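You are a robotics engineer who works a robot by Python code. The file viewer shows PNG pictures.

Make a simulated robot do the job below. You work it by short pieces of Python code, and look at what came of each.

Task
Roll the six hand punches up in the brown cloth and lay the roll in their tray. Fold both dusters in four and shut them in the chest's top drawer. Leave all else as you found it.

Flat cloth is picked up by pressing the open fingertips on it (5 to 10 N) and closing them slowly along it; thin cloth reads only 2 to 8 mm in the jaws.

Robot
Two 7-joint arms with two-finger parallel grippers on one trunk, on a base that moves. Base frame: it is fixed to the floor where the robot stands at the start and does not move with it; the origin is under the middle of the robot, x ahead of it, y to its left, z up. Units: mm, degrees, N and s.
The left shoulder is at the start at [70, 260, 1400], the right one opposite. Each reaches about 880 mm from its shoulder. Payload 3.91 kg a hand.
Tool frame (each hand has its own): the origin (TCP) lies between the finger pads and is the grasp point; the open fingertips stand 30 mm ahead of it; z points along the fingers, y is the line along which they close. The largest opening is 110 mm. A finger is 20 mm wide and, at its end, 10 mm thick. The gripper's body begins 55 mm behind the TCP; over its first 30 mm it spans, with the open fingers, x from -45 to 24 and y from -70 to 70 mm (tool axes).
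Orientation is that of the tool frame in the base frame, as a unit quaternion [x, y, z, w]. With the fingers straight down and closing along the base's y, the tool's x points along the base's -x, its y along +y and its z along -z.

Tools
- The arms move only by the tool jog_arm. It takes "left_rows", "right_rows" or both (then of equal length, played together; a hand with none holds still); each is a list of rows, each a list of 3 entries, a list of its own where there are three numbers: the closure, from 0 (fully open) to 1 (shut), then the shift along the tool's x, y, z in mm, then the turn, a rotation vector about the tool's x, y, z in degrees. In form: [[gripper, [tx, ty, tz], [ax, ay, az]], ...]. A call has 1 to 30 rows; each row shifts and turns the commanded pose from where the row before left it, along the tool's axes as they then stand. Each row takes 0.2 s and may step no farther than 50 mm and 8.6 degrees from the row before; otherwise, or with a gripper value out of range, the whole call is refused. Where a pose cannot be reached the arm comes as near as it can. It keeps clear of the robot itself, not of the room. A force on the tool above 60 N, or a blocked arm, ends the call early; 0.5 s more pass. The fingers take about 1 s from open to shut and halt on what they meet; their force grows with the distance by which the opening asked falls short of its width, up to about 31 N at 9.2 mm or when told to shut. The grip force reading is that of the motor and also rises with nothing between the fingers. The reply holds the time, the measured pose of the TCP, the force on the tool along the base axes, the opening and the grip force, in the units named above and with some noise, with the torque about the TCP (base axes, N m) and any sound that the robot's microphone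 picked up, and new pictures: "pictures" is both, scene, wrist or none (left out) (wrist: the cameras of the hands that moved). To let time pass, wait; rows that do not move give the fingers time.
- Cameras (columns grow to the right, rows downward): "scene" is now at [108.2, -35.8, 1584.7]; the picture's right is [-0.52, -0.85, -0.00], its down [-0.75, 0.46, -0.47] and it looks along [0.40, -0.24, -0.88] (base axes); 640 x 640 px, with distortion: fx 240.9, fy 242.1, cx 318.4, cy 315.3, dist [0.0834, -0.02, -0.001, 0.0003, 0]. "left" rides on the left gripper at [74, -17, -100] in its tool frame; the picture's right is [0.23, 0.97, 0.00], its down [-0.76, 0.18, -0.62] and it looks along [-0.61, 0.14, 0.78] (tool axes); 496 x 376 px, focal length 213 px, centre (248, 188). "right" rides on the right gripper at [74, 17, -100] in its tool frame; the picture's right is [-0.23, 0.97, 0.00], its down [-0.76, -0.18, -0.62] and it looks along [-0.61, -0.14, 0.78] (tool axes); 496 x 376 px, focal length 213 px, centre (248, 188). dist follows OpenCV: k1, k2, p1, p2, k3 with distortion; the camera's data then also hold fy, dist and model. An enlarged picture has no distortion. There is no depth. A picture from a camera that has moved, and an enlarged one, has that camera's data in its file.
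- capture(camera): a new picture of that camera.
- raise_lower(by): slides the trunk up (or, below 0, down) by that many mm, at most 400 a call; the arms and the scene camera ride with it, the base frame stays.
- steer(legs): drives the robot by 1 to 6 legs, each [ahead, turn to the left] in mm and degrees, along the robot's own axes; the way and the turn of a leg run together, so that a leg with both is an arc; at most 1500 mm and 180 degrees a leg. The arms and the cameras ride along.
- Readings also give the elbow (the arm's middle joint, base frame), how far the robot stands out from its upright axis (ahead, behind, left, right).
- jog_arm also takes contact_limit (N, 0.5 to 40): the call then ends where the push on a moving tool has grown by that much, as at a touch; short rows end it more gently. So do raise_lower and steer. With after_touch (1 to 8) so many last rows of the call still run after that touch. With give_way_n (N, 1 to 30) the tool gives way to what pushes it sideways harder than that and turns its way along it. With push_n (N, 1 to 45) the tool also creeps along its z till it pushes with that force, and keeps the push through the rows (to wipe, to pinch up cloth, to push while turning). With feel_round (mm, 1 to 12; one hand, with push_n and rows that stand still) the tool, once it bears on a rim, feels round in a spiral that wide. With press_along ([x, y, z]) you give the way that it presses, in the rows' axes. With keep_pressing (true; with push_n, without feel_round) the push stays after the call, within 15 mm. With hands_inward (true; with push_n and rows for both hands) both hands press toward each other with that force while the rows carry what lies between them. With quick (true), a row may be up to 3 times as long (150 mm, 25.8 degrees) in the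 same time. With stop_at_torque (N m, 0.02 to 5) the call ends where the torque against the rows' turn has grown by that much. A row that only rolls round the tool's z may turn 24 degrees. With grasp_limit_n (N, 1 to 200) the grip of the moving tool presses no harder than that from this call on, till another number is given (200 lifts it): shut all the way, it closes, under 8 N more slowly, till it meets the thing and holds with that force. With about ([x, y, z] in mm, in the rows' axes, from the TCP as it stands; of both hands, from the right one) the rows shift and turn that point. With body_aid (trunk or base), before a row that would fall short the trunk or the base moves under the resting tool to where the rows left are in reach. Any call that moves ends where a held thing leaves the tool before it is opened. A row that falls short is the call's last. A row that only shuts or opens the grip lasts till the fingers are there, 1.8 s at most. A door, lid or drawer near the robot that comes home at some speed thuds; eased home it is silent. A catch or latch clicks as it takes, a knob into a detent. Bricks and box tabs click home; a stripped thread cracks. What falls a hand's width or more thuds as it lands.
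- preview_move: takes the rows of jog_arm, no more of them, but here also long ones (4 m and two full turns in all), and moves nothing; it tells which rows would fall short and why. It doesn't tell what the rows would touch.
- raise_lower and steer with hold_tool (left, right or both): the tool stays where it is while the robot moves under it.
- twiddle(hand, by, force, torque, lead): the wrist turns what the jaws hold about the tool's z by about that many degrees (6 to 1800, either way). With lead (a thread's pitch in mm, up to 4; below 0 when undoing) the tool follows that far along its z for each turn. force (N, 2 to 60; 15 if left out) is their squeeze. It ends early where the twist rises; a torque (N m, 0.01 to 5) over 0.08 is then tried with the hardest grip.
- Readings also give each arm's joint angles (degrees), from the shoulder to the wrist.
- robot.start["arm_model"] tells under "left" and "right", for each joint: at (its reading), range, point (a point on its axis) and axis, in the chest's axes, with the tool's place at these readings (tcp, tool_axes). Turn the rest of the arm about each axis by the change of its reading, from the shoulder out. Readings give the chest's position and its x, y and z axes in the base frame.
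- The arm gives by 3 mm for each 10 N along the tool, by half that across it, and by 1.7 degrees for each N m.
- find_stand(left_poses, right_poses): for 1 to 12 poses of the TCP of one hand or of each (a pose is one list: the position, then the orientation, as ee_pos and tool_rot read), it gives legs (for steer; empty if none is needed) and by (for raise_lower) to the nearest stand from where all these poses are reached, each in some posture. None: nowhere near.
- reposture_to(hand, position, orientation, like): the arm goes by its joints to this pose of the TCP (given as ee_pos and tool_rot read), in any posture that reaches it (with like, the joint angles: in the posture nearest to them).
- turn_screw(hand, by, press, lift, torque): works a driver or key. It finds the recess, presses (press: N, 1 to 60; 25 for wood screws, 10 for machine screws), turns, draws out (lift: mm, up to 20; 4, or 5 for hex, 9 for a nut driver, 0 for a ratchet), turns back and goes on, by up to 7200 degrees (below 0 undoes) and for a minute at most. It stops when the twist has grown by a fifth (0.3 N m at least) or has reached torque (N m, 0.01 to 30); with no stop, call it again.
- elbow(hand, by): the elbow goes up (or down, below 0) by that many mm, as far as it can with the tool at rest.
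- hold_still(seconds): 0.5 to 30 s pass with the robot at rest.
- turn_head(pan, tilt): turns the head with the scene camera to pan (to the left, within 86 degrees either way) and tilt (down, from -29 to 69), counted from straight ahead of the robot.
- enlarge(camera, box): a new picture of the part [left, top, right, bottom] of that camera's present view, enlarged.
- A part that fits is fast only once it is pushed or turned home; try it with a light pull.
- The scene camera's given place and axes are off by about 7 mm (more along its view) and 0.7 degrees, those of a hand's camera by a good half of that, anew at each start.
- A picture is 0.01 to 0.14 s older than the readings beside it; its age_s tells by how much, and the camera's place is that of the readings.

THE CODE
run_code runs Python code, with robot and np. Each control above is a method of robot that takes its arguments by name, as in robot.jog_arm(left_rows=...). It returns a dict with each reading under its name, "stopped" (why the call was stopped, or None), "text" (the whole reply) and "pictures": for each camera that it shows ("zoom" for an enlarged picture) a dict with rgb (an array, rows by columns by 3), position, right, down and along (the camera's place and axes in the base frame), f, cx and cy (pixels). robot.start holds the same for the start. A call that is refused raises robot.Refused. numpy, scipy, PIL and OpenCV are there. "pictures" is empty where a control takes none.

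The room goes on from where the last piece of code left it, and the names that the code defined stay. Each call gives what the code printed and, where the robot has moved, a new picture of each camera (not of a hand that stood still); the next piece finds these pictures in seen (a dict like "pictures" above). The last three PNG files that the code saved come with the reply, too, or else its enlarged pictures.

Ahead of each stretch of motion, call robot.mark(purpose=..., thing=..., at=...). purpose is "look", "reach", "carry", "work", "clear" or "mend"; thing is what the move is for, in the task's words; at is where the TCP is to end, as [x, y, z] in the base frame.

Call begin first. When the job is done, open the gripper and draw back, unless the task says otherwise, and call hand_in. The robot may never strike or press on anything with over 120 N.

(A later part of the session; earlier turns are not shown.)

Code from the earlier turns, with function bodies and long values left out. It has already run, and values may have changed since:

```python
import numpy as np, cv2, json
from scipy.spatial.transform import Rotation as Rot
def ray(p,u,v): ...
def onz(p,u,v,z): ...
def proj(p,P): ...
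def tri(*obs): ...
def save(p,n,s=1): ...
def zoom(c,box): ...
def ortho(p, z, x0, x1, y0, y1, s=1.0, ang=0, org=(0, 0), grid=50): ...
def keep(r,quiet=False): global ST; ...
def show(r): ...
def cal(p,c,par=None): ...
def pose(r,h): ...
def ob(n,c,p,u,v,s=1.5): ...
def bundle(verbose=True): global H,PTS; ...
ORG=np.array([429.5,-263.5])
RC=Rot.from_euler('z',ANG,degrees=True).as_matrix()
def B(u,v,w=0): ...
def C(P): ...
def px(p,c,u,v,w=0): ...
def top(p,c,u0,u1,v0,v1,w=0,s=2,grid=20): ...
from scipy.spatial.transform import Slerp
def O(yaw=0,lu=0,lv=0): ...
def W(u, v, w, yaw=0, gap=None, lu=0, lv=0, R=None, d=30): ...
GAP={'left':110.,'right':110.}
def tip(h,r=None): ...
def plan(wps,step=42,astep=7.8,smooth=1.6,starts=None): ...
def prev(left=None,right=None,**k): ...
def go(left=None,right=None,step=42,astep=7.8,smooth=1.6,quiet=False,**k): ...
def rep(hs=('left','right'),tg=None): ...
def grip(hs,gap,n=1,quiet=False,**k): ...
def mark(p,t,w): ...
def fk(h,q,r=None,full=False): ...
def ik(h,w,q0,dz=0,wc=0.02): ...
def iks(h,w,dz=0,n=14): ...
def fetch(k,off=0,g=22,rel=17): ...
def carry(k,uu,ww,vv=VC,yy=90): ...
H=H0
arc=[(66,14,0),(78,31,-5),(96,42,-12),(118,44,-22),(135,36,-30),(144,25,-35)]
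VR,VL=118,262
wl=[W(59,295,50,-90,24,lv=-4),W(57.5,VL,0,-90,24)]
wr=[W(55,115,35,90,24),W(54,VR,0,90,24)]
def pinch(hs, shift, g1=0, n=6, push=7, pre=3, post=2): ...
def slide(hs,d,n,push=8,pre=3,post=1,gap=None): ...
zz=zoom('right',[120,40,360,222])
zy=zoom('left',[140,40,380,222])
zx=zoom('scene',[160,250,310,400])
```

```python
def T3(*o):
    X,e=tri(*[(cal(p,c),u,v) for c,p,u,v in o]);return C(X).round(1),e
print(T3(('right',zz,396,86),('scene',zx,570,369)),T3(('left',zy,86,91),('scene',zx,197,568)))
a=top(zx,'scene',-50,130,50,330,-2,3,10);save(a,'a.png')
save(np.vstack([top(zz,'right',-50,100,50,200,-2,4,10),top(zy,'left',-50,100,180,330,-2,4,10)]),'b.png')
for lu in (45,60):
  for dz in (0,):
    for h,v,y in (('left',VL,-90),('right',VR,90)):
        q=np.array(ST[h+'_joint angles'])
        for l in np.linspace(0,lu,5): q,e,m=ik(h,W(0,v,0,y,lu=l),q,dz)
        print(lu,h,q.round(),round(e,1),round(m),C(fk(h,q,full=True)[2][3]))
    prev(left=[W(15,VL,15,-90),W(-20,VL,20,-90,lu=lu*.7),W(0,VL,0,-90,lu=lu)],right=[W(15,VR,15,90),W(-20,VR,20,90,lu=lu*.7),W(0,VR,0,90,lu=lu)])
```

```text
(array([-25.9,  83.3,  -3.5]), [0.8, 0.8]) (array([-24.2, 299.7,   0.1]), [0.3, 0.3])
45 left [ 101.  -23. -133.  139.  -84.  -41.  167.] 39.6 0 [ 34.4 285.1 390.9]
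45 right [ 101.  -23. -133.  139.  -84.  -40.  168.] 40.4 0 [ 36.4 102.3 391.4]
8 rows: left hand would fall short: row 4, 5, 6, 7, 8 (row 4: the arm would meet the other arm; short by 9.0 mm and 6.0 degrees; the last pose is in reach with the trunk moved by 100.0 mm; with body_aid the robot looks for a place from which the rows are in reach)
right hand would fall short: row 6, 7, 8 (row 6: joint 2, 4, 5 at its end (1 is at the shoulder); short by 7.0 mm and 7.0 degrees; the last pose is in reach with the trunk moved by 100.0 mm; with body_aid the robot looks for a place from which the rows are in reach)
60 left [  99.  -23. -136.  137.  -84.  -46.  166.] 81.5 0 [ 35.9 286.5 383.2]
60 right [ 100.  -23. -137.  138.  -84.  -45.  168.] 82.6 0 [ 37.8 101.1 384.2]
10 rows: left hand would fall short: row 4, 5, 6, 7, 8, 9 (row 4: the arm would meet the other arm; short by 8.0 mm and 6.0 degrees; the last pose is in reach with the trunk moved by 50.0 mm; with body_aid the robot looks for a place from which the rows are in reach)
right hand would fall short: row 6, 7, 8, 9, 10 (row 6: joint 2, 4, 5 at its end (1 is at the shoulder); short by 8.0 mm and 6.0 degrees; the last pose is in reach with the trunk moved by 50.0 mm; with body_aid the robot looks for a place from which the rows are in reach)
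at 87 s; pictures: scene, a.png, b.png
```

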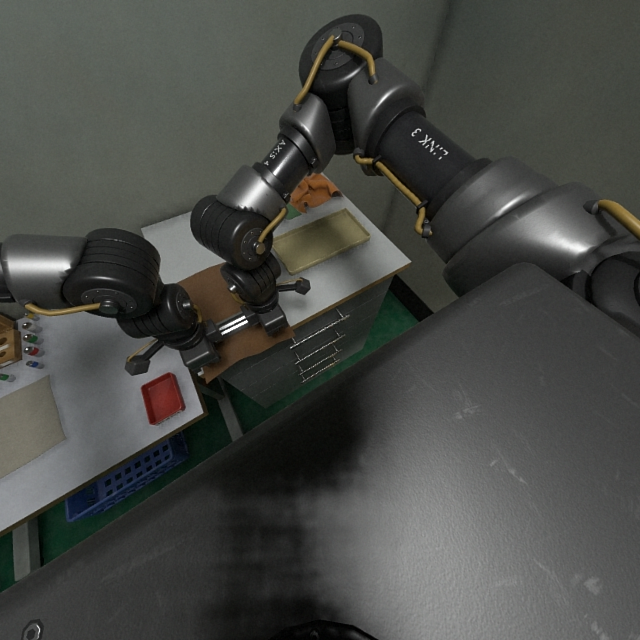

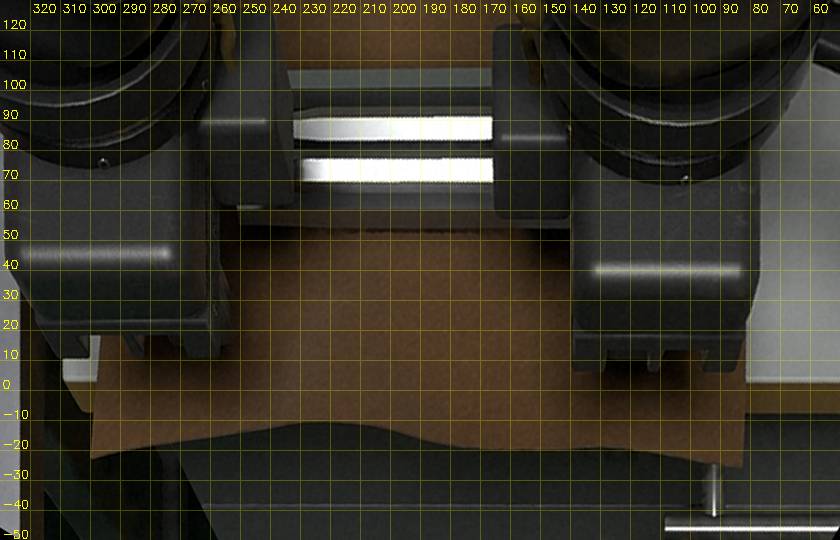

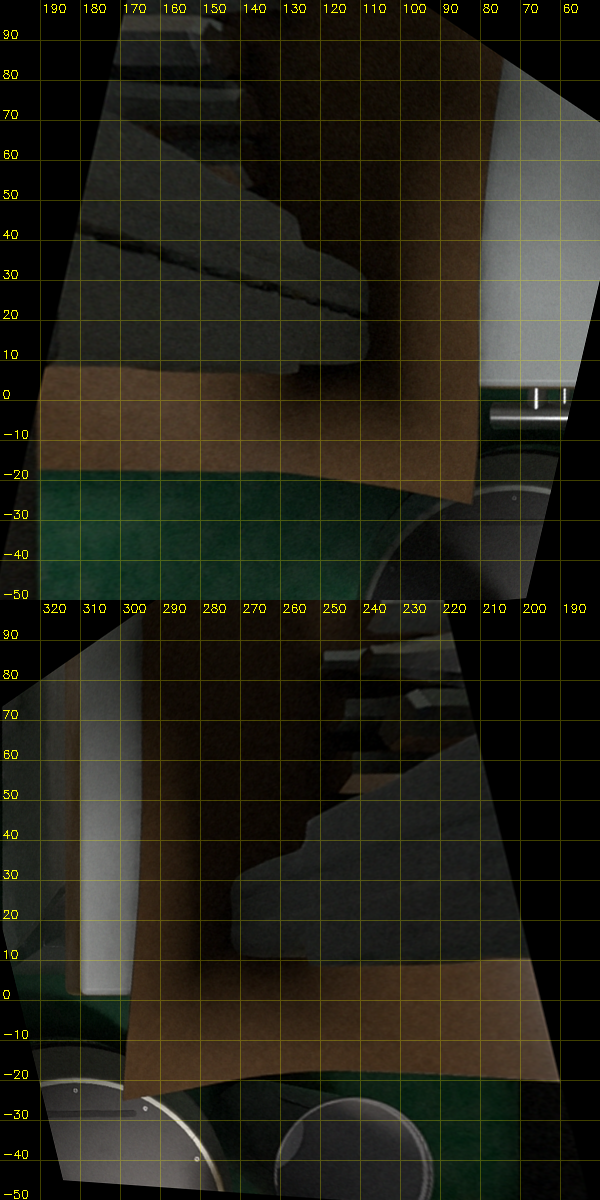

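```python
def M(u,w,th,v=232,gap=None): return W(u,v,w,0,gap,lu=-th,lv=-90)
for th,u,w in ((0,-11,0),(90,45,60),(190,100,20)):
    print(th);iks('left',M(u,w,th),0,16)
```

```text
0
   [ 18.  41. -50. 107. -34.  27. 120.] margin 37 elbow [-197.  680.   67.]
90
   [  36.   45.  -65.  109.  -20.   28. -136.] margin 35 elbow [-128.  698.  122.]
   [  59.   46. -104.  109.   10.   28. -126.] margin 35 elbow [-70. 706. 196.]
   [  45.   47.  -82.  109.   -7.   29. -132.] margin 35 elbow [-104.  708.  155.]
   [  68.   44. -119.  108.   23.   28. -123.] margin 28 elbow [-43. 696. 224.]
190
   [ 36.  37. -60.  92. -30.  36. -43.] margin 52 elbow [-106.  659.  101.]
   [ 47.  40. -83.  93.  -7.  38. -33.] margin 51 elbow [-78. 675. 143.]
   [  56.   40. -100.   93.    9.   38.  -25.] margin 47 elbow [-54. 674. 172.]
at 87 s; pictures: none, as the robot has not moved
```

```python
def M(u,w,th,v=232,gap=None): return W(u,v,w,180,gap,lu=-th,lv=-90)
def boxpts(x,y,z,n=5):
    g=np.stack(np.meshgrid(np.linspace(*x,n),np.linspace(*y,2*n),np.linspace(*z,n)),-1).reshape(-1,3);return g
def handpts(h,gap):
    g=gap/2;cy=17 if h=='right' else -17
    fin=np.vstack([boxpts((-10,10),(s*g,s*(g+10)),(10,30),3) for s in (1,-1)]+[boxpts((-10,10),(s*g,s*(g+18)),(-55,10),4) for s in (1,-1)])
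    a=np.linspace(0,2*np.pi,16);wr=np.array([[58*np.cos(t),58*np.sin(t),z] for t in a for z in (-130,-170,-210,-250)])
    return dict(fin=fin,body=np.vstack([boxpts((-45,24),(-70,70),(-85,-55)),boxpts((-48,40),(-70,70),(-120,-85))]),cam=boxpts((52,98),(cy-22,cy+22),(-125,-78),3),wrist=wr)
OBST={'top':((3,528),(-309,309),(-31,-2.5)),'body':((30,528),(-300,300),(-900,-31)),'tray':((128,280),(-266,10),(-3,17)),'wall':((535,600),(-900,900),(-900,900)),'side':((-80,500),(350,900),(-260,-165))}
def clear(h,poses):
    best={}
    for i,(p,R,g) in enumerate(poses):
        for part,pts in handpts(h,g).items():
            Q=(p+pts@R.T-[ORG[0],ORG[1],H])@RC
            for n,b in OBST.items():
                b=np.array(b);d=np.maximum(b[:,0]-Q,Q-b[:,1]);dist=np.linalg.norm(np.maximum(d,0),axis=1)+np.minimum(d.max(1),0)
                if dist.min()<best.get((part,n),(30,))[0]: best[(part,n)]=(round(float(dist.min())),i+1)
    print(' ',h,'near:',best)
def check(left=None,right=None,**k):
    wps={h:w for h,w in (('left',left),('right',right)) if w}
    rows,poses=plan(wps,**k)
    for h in wps: clear(h,poses[h])
    prev(left,right,**k)
m0=M(-48,0,0,240,36)
sl=Slerp([0,1],Rot.from_matrix([O(-90),m0[1]]))
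wl=[W(15,264,22,-90),W(-25,268,45,R=sl(0.35).as_matrix(),gap=20),W(-52,255,22,R=sl(0.8).as_matrix(),gap=36),m0,M(-11,-1,0)]
wr=[W(20,116,25,90),W(60,110,75,90,30),W(170,130,75,90,60),W(225,160,60,90,60),W(232,165,50,90,60)]
check(wl,wr)
arcm=[(-6,18,20),(6,37,45),(26,52,75),(52,58,110),(76,50,145),(92,36,170),(99,22,188)]
rows,_=plan(dict(left=wl+[M(*a) for a in arcm],right=wr+[wr[-1]]*len(arcm)),step=150,astep=40,smooth=1)
print(robot.preview_move(**rows)['text'])
```

```text
left near: {('fin', 'top'): (4, 19), ('body', 'top'): (8, 19), ('body', 'body'): (24, 19)}
  right near: {('fin', 'top'): (11, 1)}
19 rows: left hand would fall short: row 6, 7, 8, 9, 10, 11, 12, 13 (row 6: joint 4 at its end (1 is at the shoulder); short by 4.0 mm and 3.0 degrees; another posture of the arm reaches the last pose; with body_aid the robot looks for a place from which the rows are in reach)
left hand would fall short: row 2, 3, 4 (row 2: joint 4 at its end (1 is at the shoulder); short by 12.0 mm and 10.0 degrees; another posture of the arm reaches the last pose; with body_aid the robot looks for a place from which the rows are in reach)
at 87 s; pictures: scene
```

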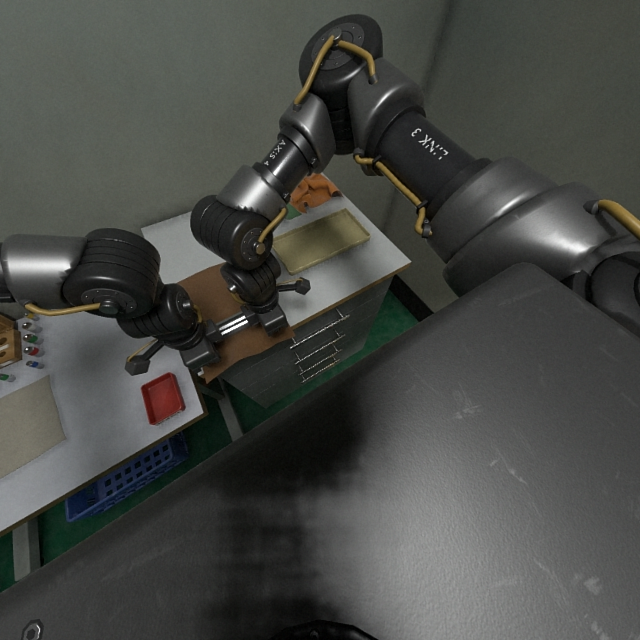

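```python
wl=[W(22,268,20,-92,lv=-3),W(25,315,28,-120,20,lv=-35),W(-5,325,8,-165,36,lv=-78),M(-12,0,0,315,36),M(-11,-1,0)]
check(wl,wr)
rows,_=plan(dict(left=wl+[M(*a) for a in arcm],right=wr+[wr[-1]]*len(arcm)),step=150,astep=30,smooth=1)
print(robot.preview_move(**rows)['text'])
```

```text
left near: {('fin', 'top'): (4, 21), ('body', 'top'): (8, 21), ('body', 'body'): (24, 21)}
  right near: {('fin', 'top'): (11, 1)}
21 rows: every row is in reach
every row is in reach
at 87 s; pictures: scene
```

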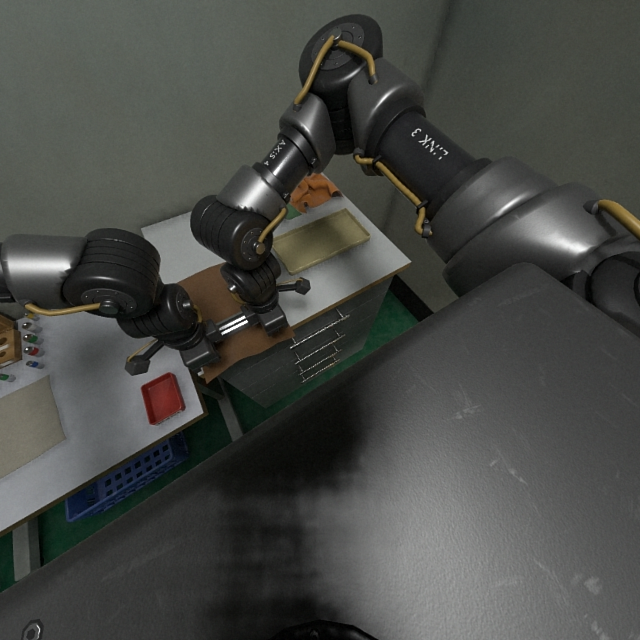

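```python
mark('reach','brown cloth',M(-11,-1,0))
go(left=wl[:4],right=[W(20,116,25,90),W(75,112,75,90,30),W(190,150,65,90,60),W(238,170,40,90,60)])
zy=zoom('left',[100,20,400,247]);zx=zoom('scene',[150,230,320,400]);zz=zoom('right',[60,0,440,288])
```

```text
t 91.7 stopped: None []
  left tip [-13.1 315.6  -3.6]  err [-1.   0.6 -3.2] F [-0.   0.1  0.9] gap 35.1 gf 0.0 elb [-132.  749.  190.] q [  50.   56. -106.  106.   10.   40.  -47.]
  right tip [237.  169.1  34.8]  err [-0.9 -0.8 -5.2] F [-0.2 -0.6  0.3] gap 60.5 gf 0.1 elb [ 69.   7. 400.] q [ 100.   -7. -122.   60.  -65.   26.   70.]
at 92 s; pictures: scene, right, left, 146_zoom.png, 147_zoom.png, 148_zoom.png
```

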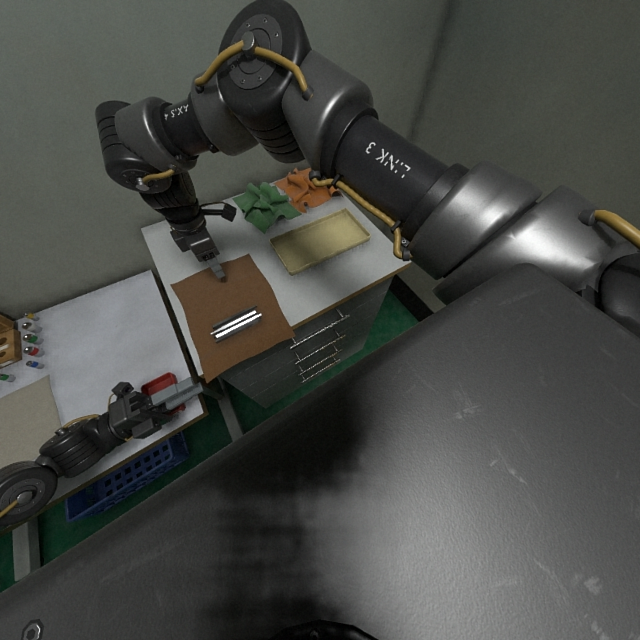

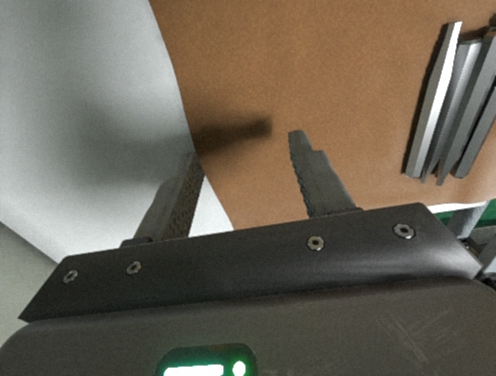

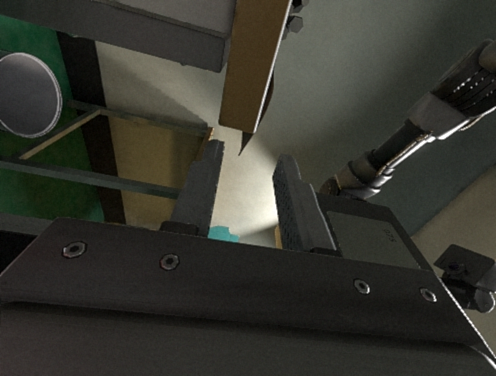

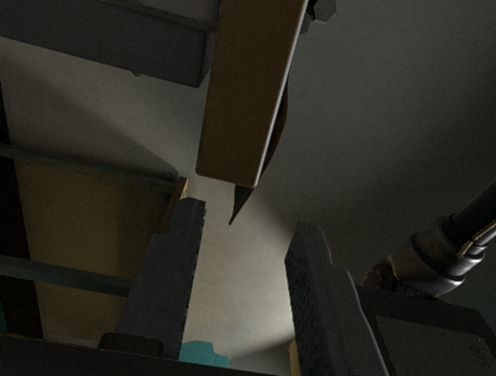

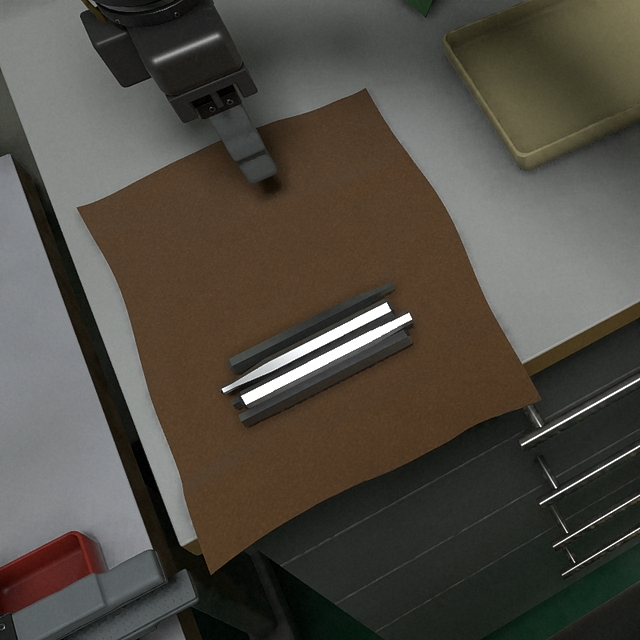

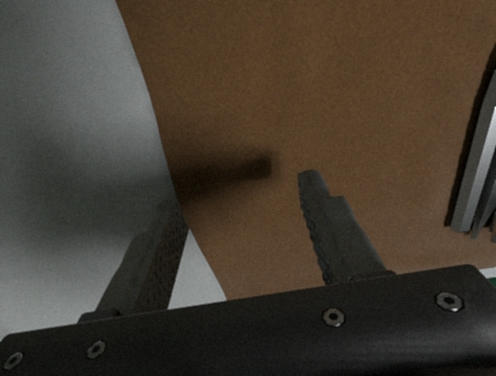

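```python
print(T3(('left',zy,229,225),('scene',zx,210,574)),T3(('left',zy,256,186),('scene',zx,181,546)))
a=top(zx,'scene',-50,310,50,330,-1.5,2.5,10);save(a,'a.png')
_plan=plan
def cmdpose(h):
    P,R=pose(ST,h);F=R.T@np.array(ST[h+'_contact_force'])
    if np.linalg.norm(F)>2.5: P=P-R@(F*[.15,.15,.3])
    return P,R
def plan(wps,step=42,astep=7.8,smooth=1.6,starts=None):
    return _plan(wps,step,astep,smooth,starts or {h:cmdpose(h) for h in wps})
go(left=[M(-11,-3,0,232,36)],step=25)
go(left=[M(-11,-1.5,0,232,0)],smooth=1);grip('left',0,2)
zy=zoom('left',[100,20,400,247]);zx=zoom('scene',[150,230,320,400])
```

```text
(array([-19.3, 302.4, -10.6]), [1.6, 1.6]) (array([  3.6, 309.5,  -4.5]), [0.8, 0.8])
t 93.1 stopped: None []
  left tip [-11.2 231.9  -2.3]  err [-0.2 -0.1  0.6] F [0.  0.  0.5] gap 35.1 gf 0.0 elb [-99. 703. 156.] q [  48.   46. -105.  108.   12.   29.  -46.]
t 93.7 stopped: None []
  left tip [-11.  232.3  -1.5]  err [-0.1  0.3 -0.2] F [0.3 0.3 0.8] gap 2.0 gf 26.9 elb [-99. 703. 156.] q [  48.   46. -105.  108.   12.   29.  -47.]
t 94.2 stopped: None []
  left tip [-11.  232.3  -1.6]  F [0.4 0.3 0.6] gap 2.0 gf 30.7 elb [-99. 703. 156.] q [  48.   46. -105.  108.   12.   29.  -47.]
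at 94 s; pictures: scene, left, a.png
```

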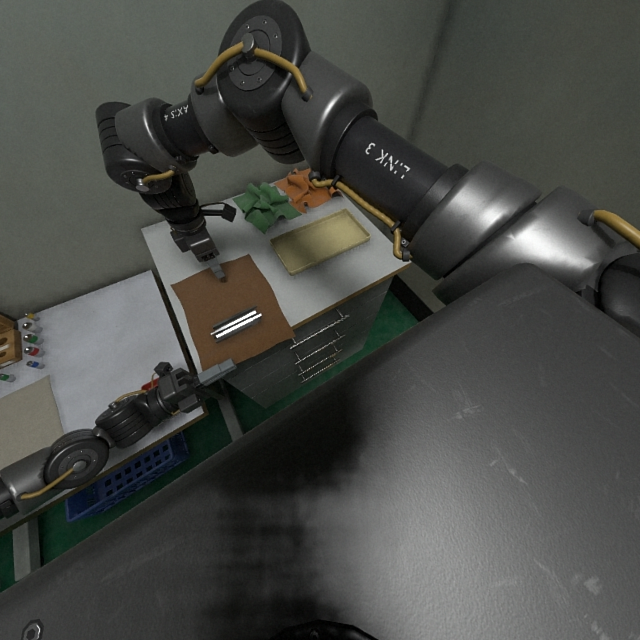

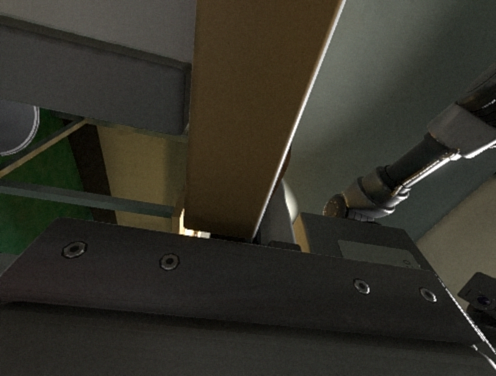

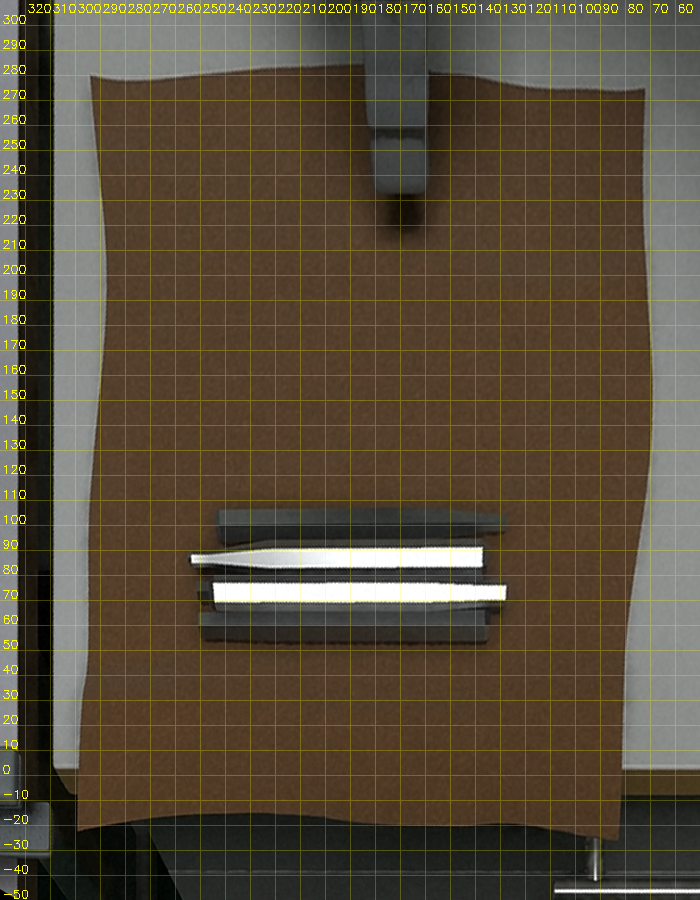

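```python
arcm=[(-10,8,10),(-5.7,19,30),(8,38.7,60),(30,53,90),(55,55.7,120),(76.7,44,150),(91,31,172),(98,24,183)]
wl=[M(*a) for a in arcm]
check(wl,None)
mark('work','brown cloth',wl[-1])
go(left=wl,astep=8.3)
zy=zoom('left',[100,20,400,247]);zx=zoom('scene',[160,250,310,400]);zz=zoom('right',[296,0,496,250])
```

```text
left near: {('fin', 'top'): (4, 1), ('body', 'top'): (8, 26), ('body', 'body'): (17, 26)}
26 rows: every row is in reach
t 99.4 stopped: None []
  left tip [ 98.1 231.7  23.8]  err [ 0.2 -0.3 -0.1] F [-0.   0.1  0.2] gap 2.0 gf 31.0 elb [-84. 675. 137.] q [ 45.  40. -78.  93. -13.  38. 138.]
at 99 s; pictures: scene, left, 158_zoom.png, 159_zoom.png, 160_zoom.png
```

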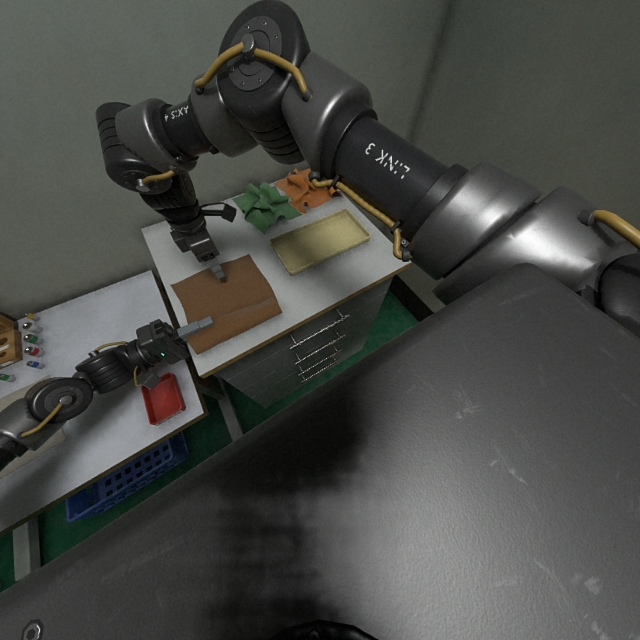

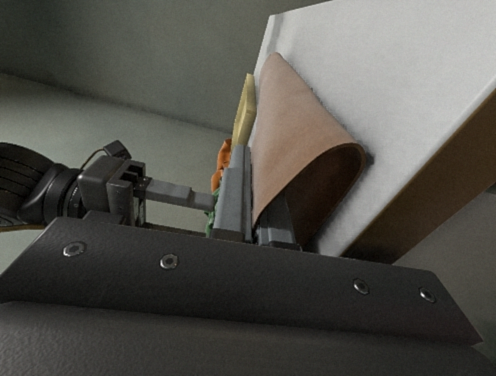

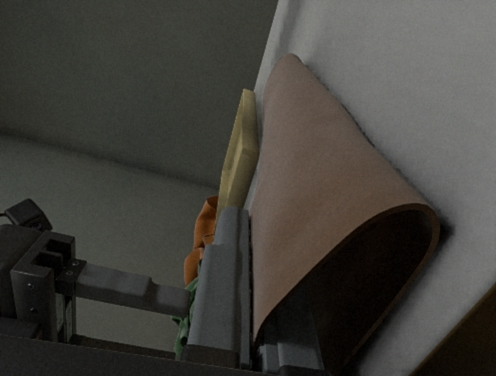

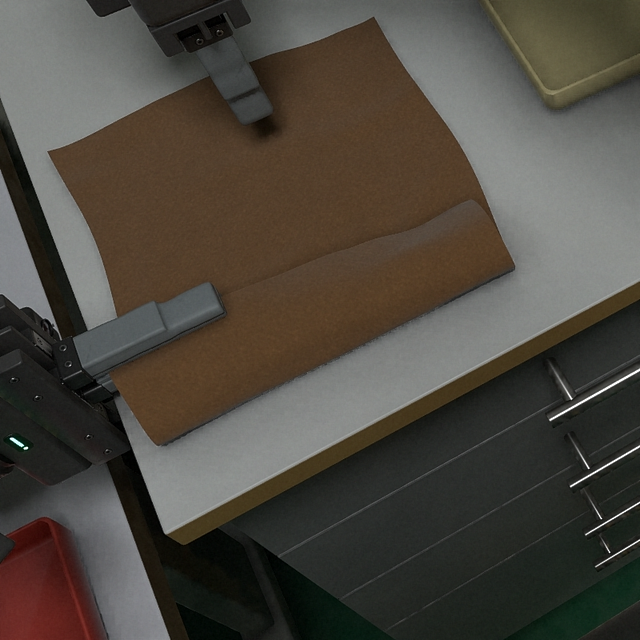

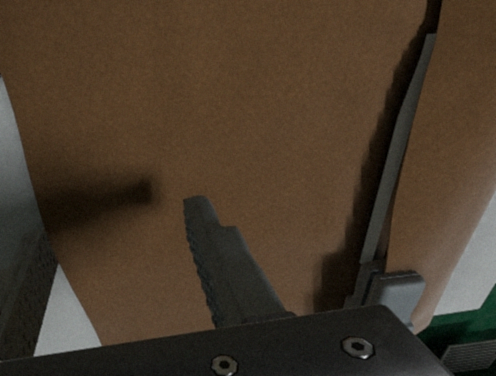

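```python
save(top(zx,'scene',0,310,50,330,12,2.5,10),'a.png')
rr=robot.capture(camera='right')['pictures']['right'];save(rr,'b.png',2)
print(C(pose(ST,'left')[0]))
for uv in ((438,215),(405,206),(350,232),(258,335),(400,300),(335,372)):
    o,d=ray(cal(zy,'left'),*uv);o=C(o);d=RC.T@d;print(uv,o+d*(298-o[1])/d[1])
```

```text
[ 98.2 261.7  23.9]
(438, 215) [ 49.5 298.    1.4]
(405, 206) [ 49.6 298.    8.4]
(350, 232) [ 57.5 298.   15.7]
(258, 335) [ 90.4 298.   24.2]
(400, 300) [ 70.5 298.   -3.3]
(335, 372) [ 98.6 298.   -0.4]
at 99 s; pictures: a.png, b.png
```

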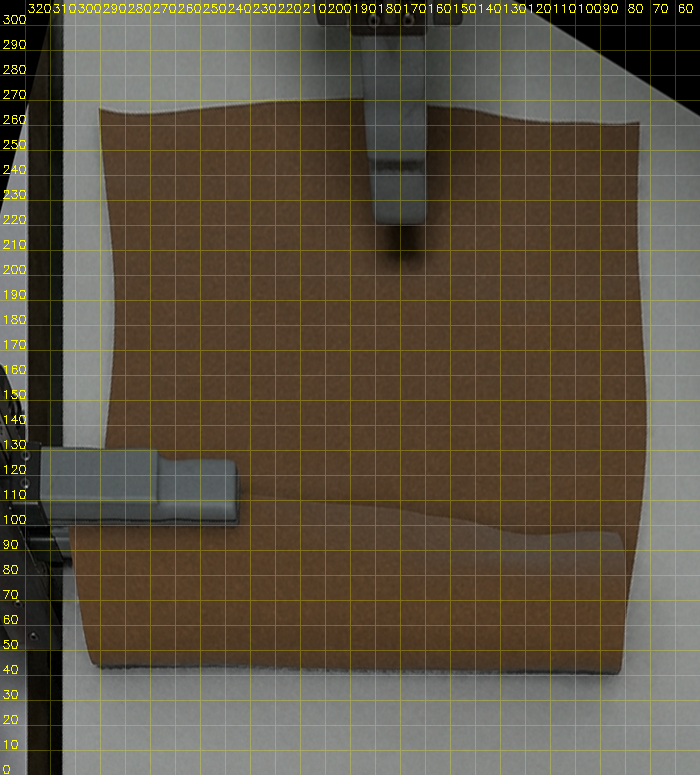

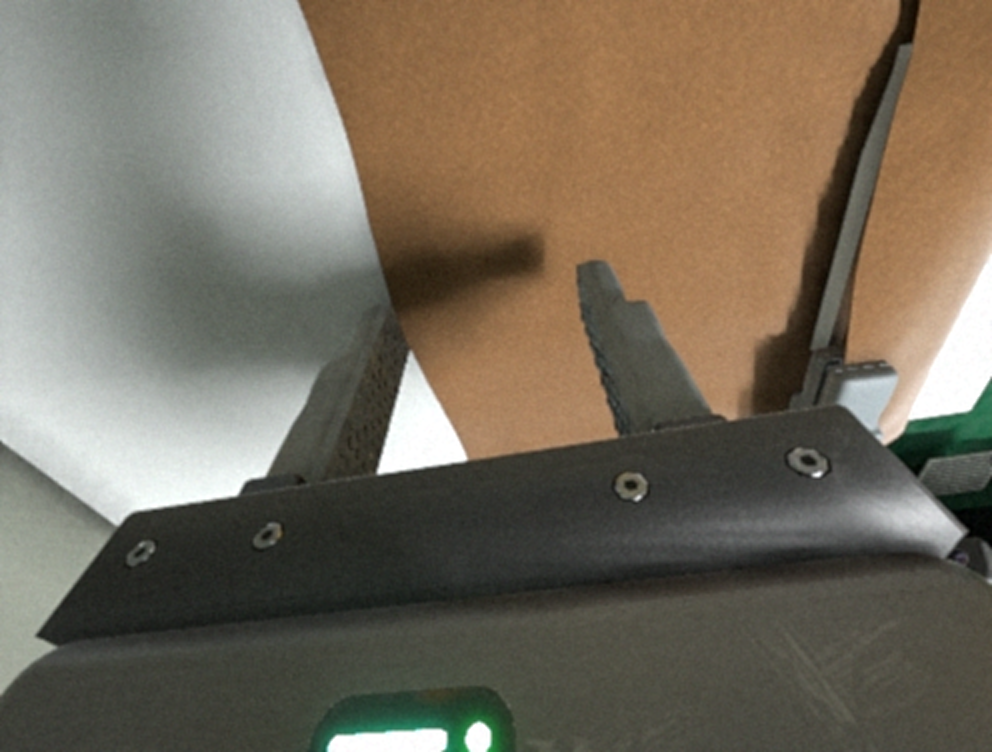

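```python
mark('work','brown cloth',M(107,26,183))
go(left=[M(107,26,183)],step=6,smooth=1)
grip('left',13,1,quiet=True)
VR,VL=116,260
wl=[M(107,26,183,322,13),W(150,335,55,-25,30,lv=-62),W(225,290,45,-78,50,lv=-18),W(243.5,VL,12,-90,50,lv=-4)]
wr=[W(238,150,36,90,55),W(239,135,34,90,52,lv=2),W(240,VR,25,90,50,lv=4),W(240,VR,12,90,50,lv=4)]
check(wl,wr,step=[30,42,42,42])
```

```text
t 100.3 stopped: None []
  left tip [107.  232.2  25.9]  err [-0.1  0.2 -0. ] F [-0.4 -0.1  0.5] gap 2.0 gf 31.6 elb [-82. 672. 138.] q [ 45.  40. -77.  92. -13.  38. 138.]
  left near: {('fin', 'top'): (4, 2), ('body', 'top'): (18, 1), ('body', 'body'): (27, 1)}
  right near: {('fin', 'top'): (14, 21)}
21 rows: every row is in reach
at 101 s; pictures: scene, left
```

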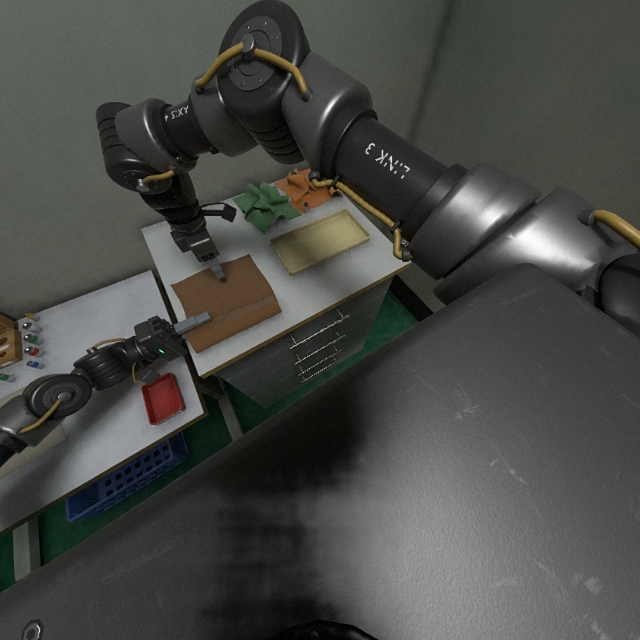

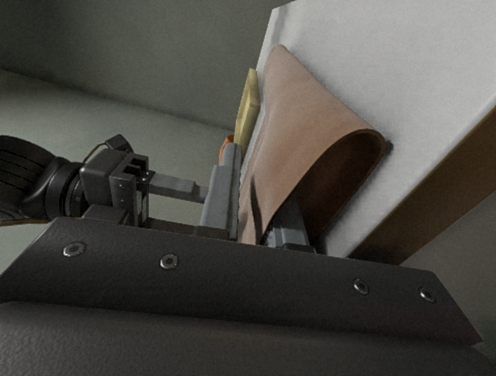

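```python
arc2=[(220,-3,0),(200,45,0),(155,85,4),(100,98,8),(50,80,12),(22,42,15),(10,12,15)]
ok=None
for lv in (0,2,4):
    wl[-1]=W(243.5,VL,8,-90,50,lv=-lv);wr[-1]=W(240,VR,8,90,50,lv=lv);wr[-2]=W(240,VR,25,90,50,lv=lv)
    rows,_=plan(dict(left=wl+[W(u,VL,w,-90,lu=l,lv=-max(lv,3*(i>0))) for i,(u,w,l) in enumerate(arc2)],right=wr+[W(u,VR,w,90,lu=l,lv=max(lv,3*(i>0))) for i,(u,w,l) in enumerate(arc2)]),step=70,astep=12,smooth=1)
    t=robot.preview_move(**rows)['text'];print(lv,len(rows['left_rows']),t)
    if 'every row' in t: ok=lv;break
if ok is not None:
    mark('reach','brown cloth',wl[-1])
    go(wl,wr,step=[30,42,42,42])
    zx=zoom('scene',[140,230,320,410]);zz=zoom('right',[60,0,440,288]);zy=zoom('left',[60,0,440,288])
```

```text
0 18 every row is in reach
t 106.2 stopped: None []
  left tip [243.2 260.6   6.9]  err [-0.2  0.6 -1.1] F [-0.2  0.1  0.5] gap 48.8 gf 0.2 elb [ 72. 410. 389.] q [  99.   -3. -126.   62.  -61.   24.   68.]
  right tip [239.3 116.1   7.8]  err [-0.5  0.1 -0.2] F [-0.  -0.4  0.3] gap 51.5 gf 0.0 elb [ 77. -41. 391.] q [  99.    0. -124.   66.  -62.   21.   69.]
at 106 s; pictures: scene, right, left, 169_zoom.png, 170_zoom.png, 171_zoom.png
```

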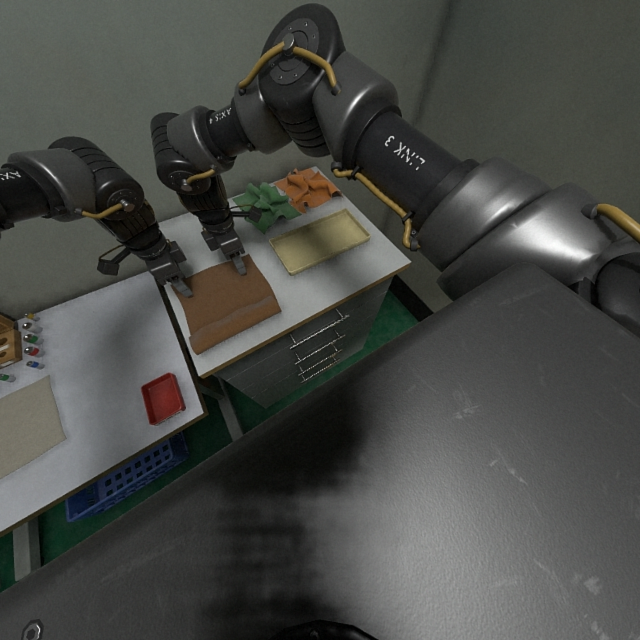

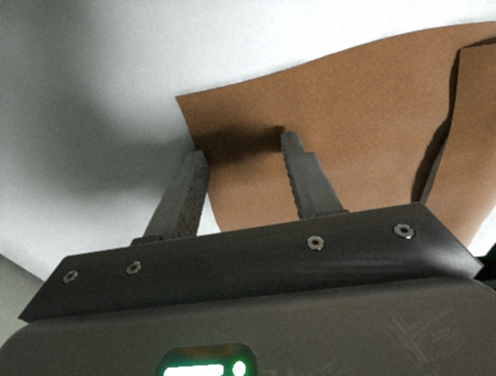

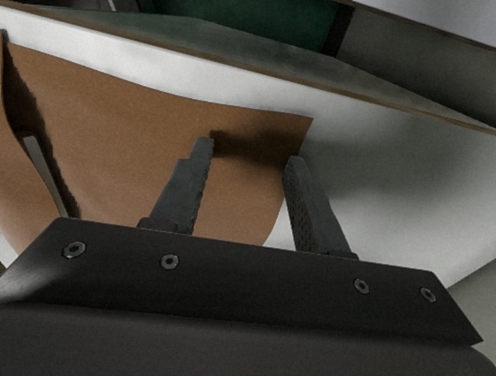

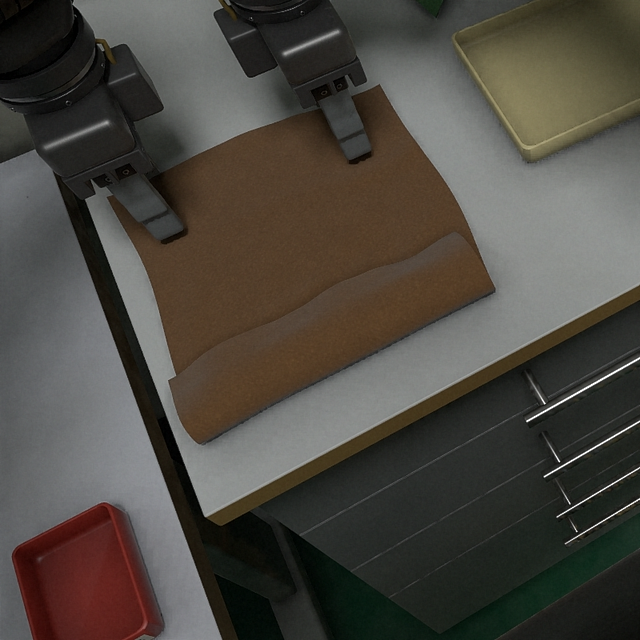

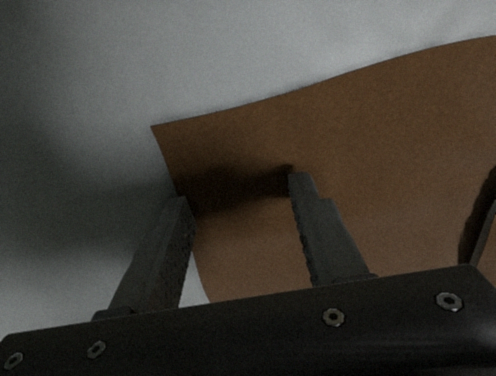

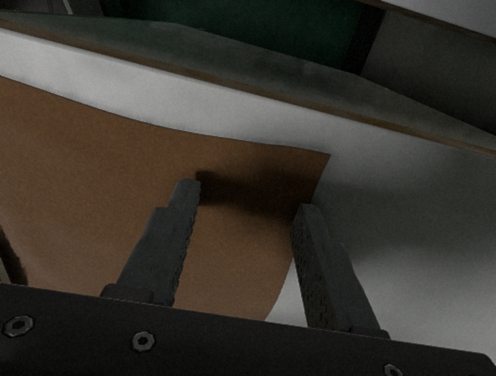

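```python
eR=px(zz,'right',176,190,-1.5);eL=px(zy,'left',312,200,-1.5);print(eR,eL)
ur=eR[0]-12-25.5;ul=eL[0]-12-24.5
mark('work','brown cloth',W(ur-22,VR,-3,90))
go(left=[W(ul,VL,-1,-90)],right=[W(ur,VR,-1,90)],step=8,smooth=1,quiet=True)
pinch(['left','right'],dict(left=(-21,0,0),right=(-21,0,0)),n=10,push=10,pre=4,post=3)
zx=zoom('scene',[140,230,320,410]);zz=zoom('right',[120,40,360,222]);zy=zoom('left',[140,40,380,222])
```

```text
[274.1 106.4  -1.5] [277.2 268.5  -1.5]
t 110.7 stopped: None []
  left tip [220.8 258.7  -3.2]  F [ 2.4  0.1 10.2] gap 7.4 gf 9.1 elb [ 73. 424. 386.] q [  98.   -0. -123.   70.  -61.   18.   73.]
  right tip [216.5 116.6  -3.2]  F [ 2.4  0.2 10.2] gap 7.4 gf 6.3 elb [ 79. -59. 386.] q [  98.    3. -121.   74.  -62.   15.   73.]
at 111 s; pictures: scene, right, left, 175_zoom.png, 176_zoom.png, 177_zoom.png
```

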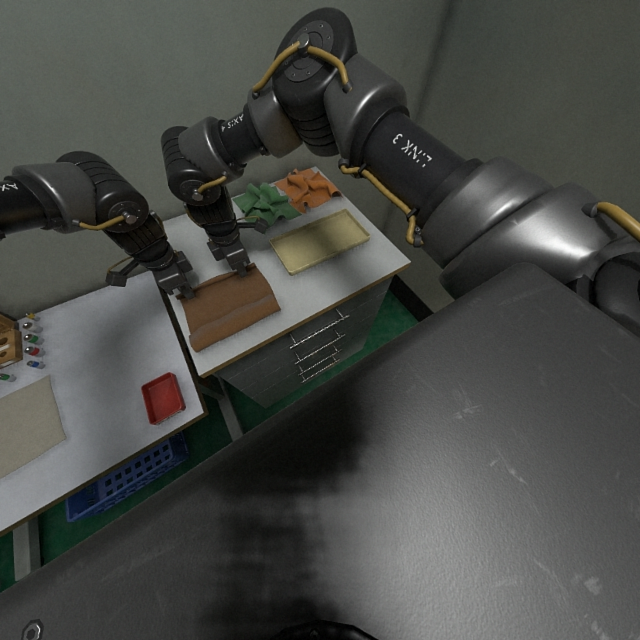

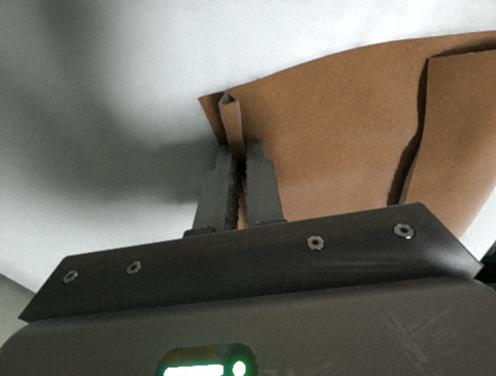

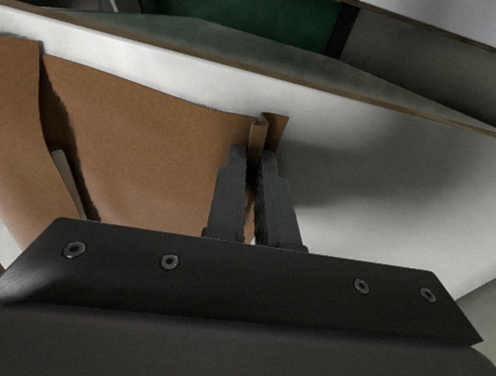

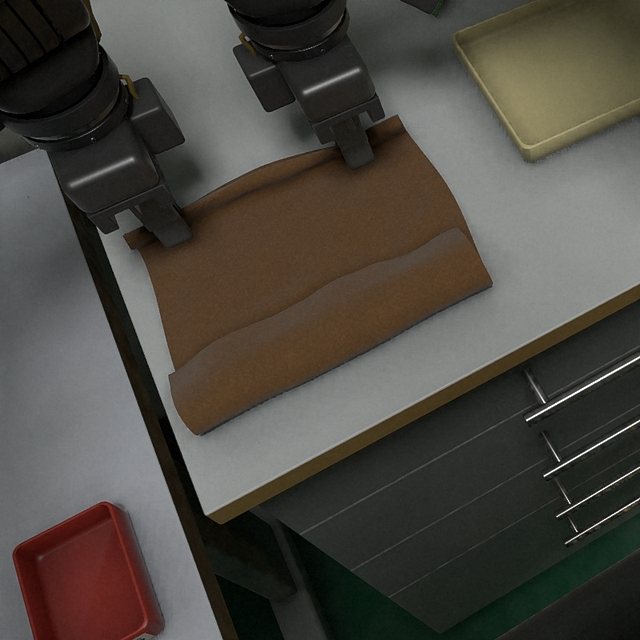

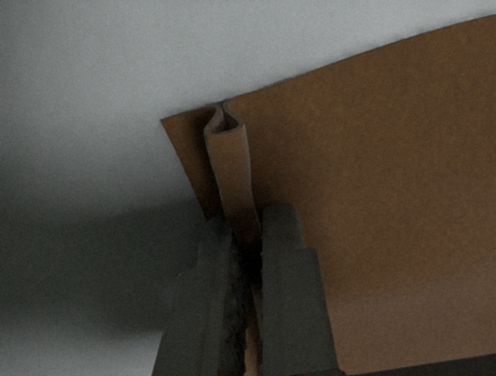

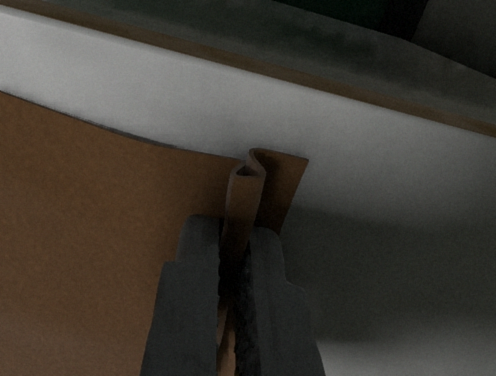

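```python
arc2=[(213,12,0),(198,42,0),(160,84,4),(108,98,8),(62,80,12),(32,46,15),(18,14,15)]
wl=[W(u+(4 if i<3 else 0),259,w,-90,lu=l,lv=-3*(i>1)) for i,(u,w,l) in enumerate(arc2)]
wr=[W(u,117,w,90,lu=l,lv=3*(i>1)) for i,(u,w,l) in enumerate(arc2)]
check(wl,wr,step=24)
grip(['left','right'],0,1)
mark('work','brown cloth',wr[-1])
go(wl,wr,step=24)
zx=zoom('scene',[160,250,320,410]);zz=zoom('right',[40,0,400,272]);zy=zoom('left',[100,0,460,272])
```

```text
left near: {('fin', 'top'): (3, 1)}
  right near: {('fin', 'top'): (3, 1)}
15 rows: every row is in reach
t 111.0 stopped: None []
  left tip [220.8 258.7  -3.2]  F [ 2.3  0.  10.1] gap 7.4 gf 9.9 elb [ 73. 424. 386.] q [  98.   -0. -123.   70.  -61.   18.   73.]
  right tip [216.5 116.6  -3.2]  F [ 2.1 -0.   9.6] gap 7.4 gf 7.4 elb [ 79. -59. 386.] q [  98.    3. -121.   74.  -62.   15.   73.]
t 114.5 stopped: None []
  left tip [ 17.2 260.8  13.5]  err [-0.5  1.8 -0.5] F [ 0.2 -3.2  0.1] gap 7.4 gf 9.1 elb [ 71. 440. 410.] q [ 101.    2. -116.  132.  -69.  -22.  126.]
  right tip [ 17.3 116.4  12.8]  err [-0.6 -0.4 -1.2] F [-0.3  1.8  0.1] gap 7.4 gf 7.1 elb [ 76. -55. 409.] q [ 101.    3. -116.  133.  -70.  -22.  128.]
at 115 s; pictures: scene, right, left, 182_zoom.png, 183_zoom.png, 184_zoom.png
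```

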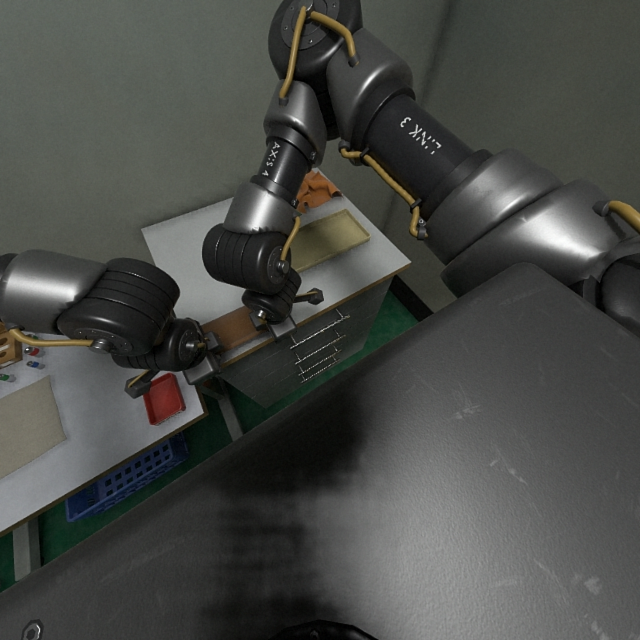

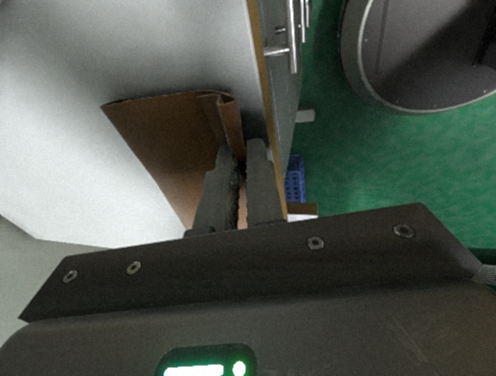

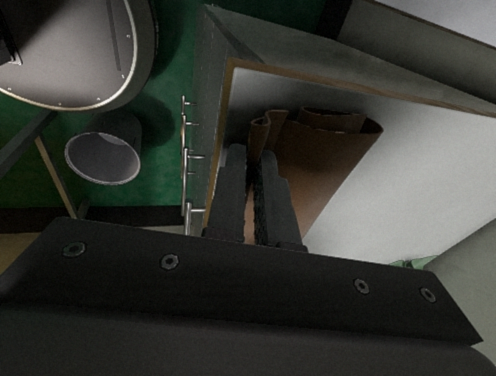

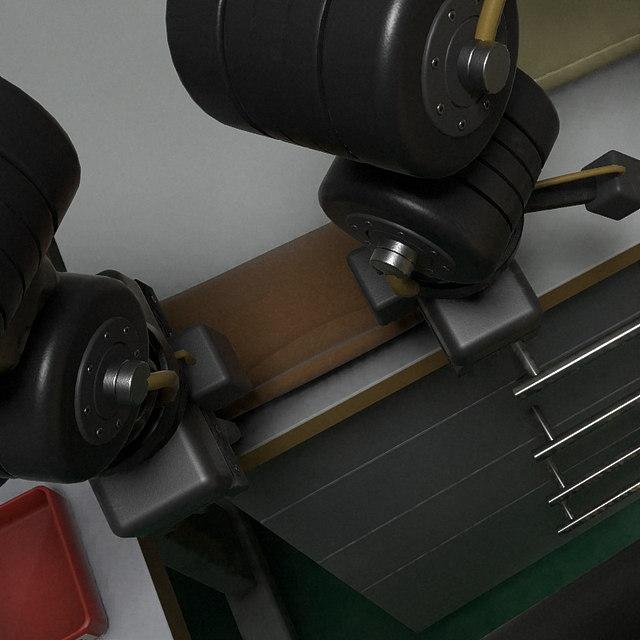

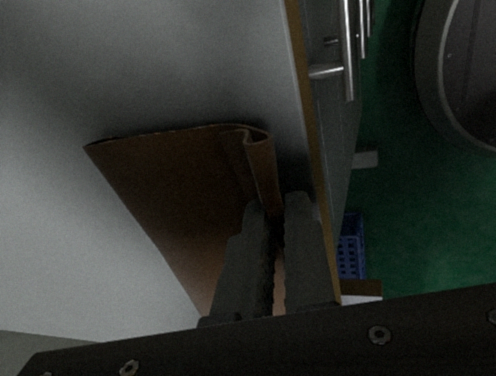

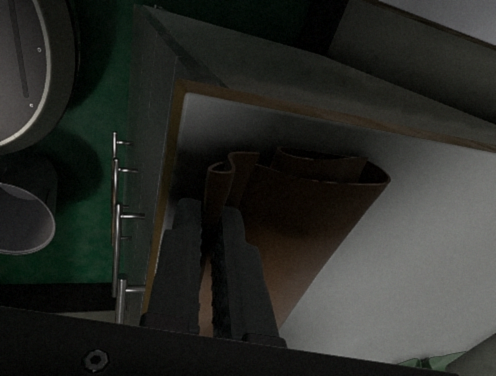

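```python
def pv_(p,c,u,v,vv):
    o,d=ray(cal(p,c),u,v);o=C(o);d=RC.T@d;return o+d*(vv-o[1])/d[1]
print([pv_(zy,'left',*uv,292) for uv in ((389,181),(367,160),(279,148),(330,182))])
print(px(zy,'left',389,181,4),px(zz,'right',84,146,4),px(zx,'scene',250,260,12),px(zx,'scene',330,224,12),px(zx,'scene',180,294,12))
save(zy,'a.png',2);save(zz,'b.png',2)
```

```text
[array([110. , 292. ,  14.5]), array([115.5, 292. , -11.1]), array([ 54.7, 292. ,  -8.8]), array([ 66. , 292. ,  23.7])]
[123.2 287.6   4. ] [122.3  73.5   4. ] [110.7 207.   12. ] [108.7 155.   12. ] [110.8 251.5  12. ]
at 115 s; pictures: a.png, b.png
```

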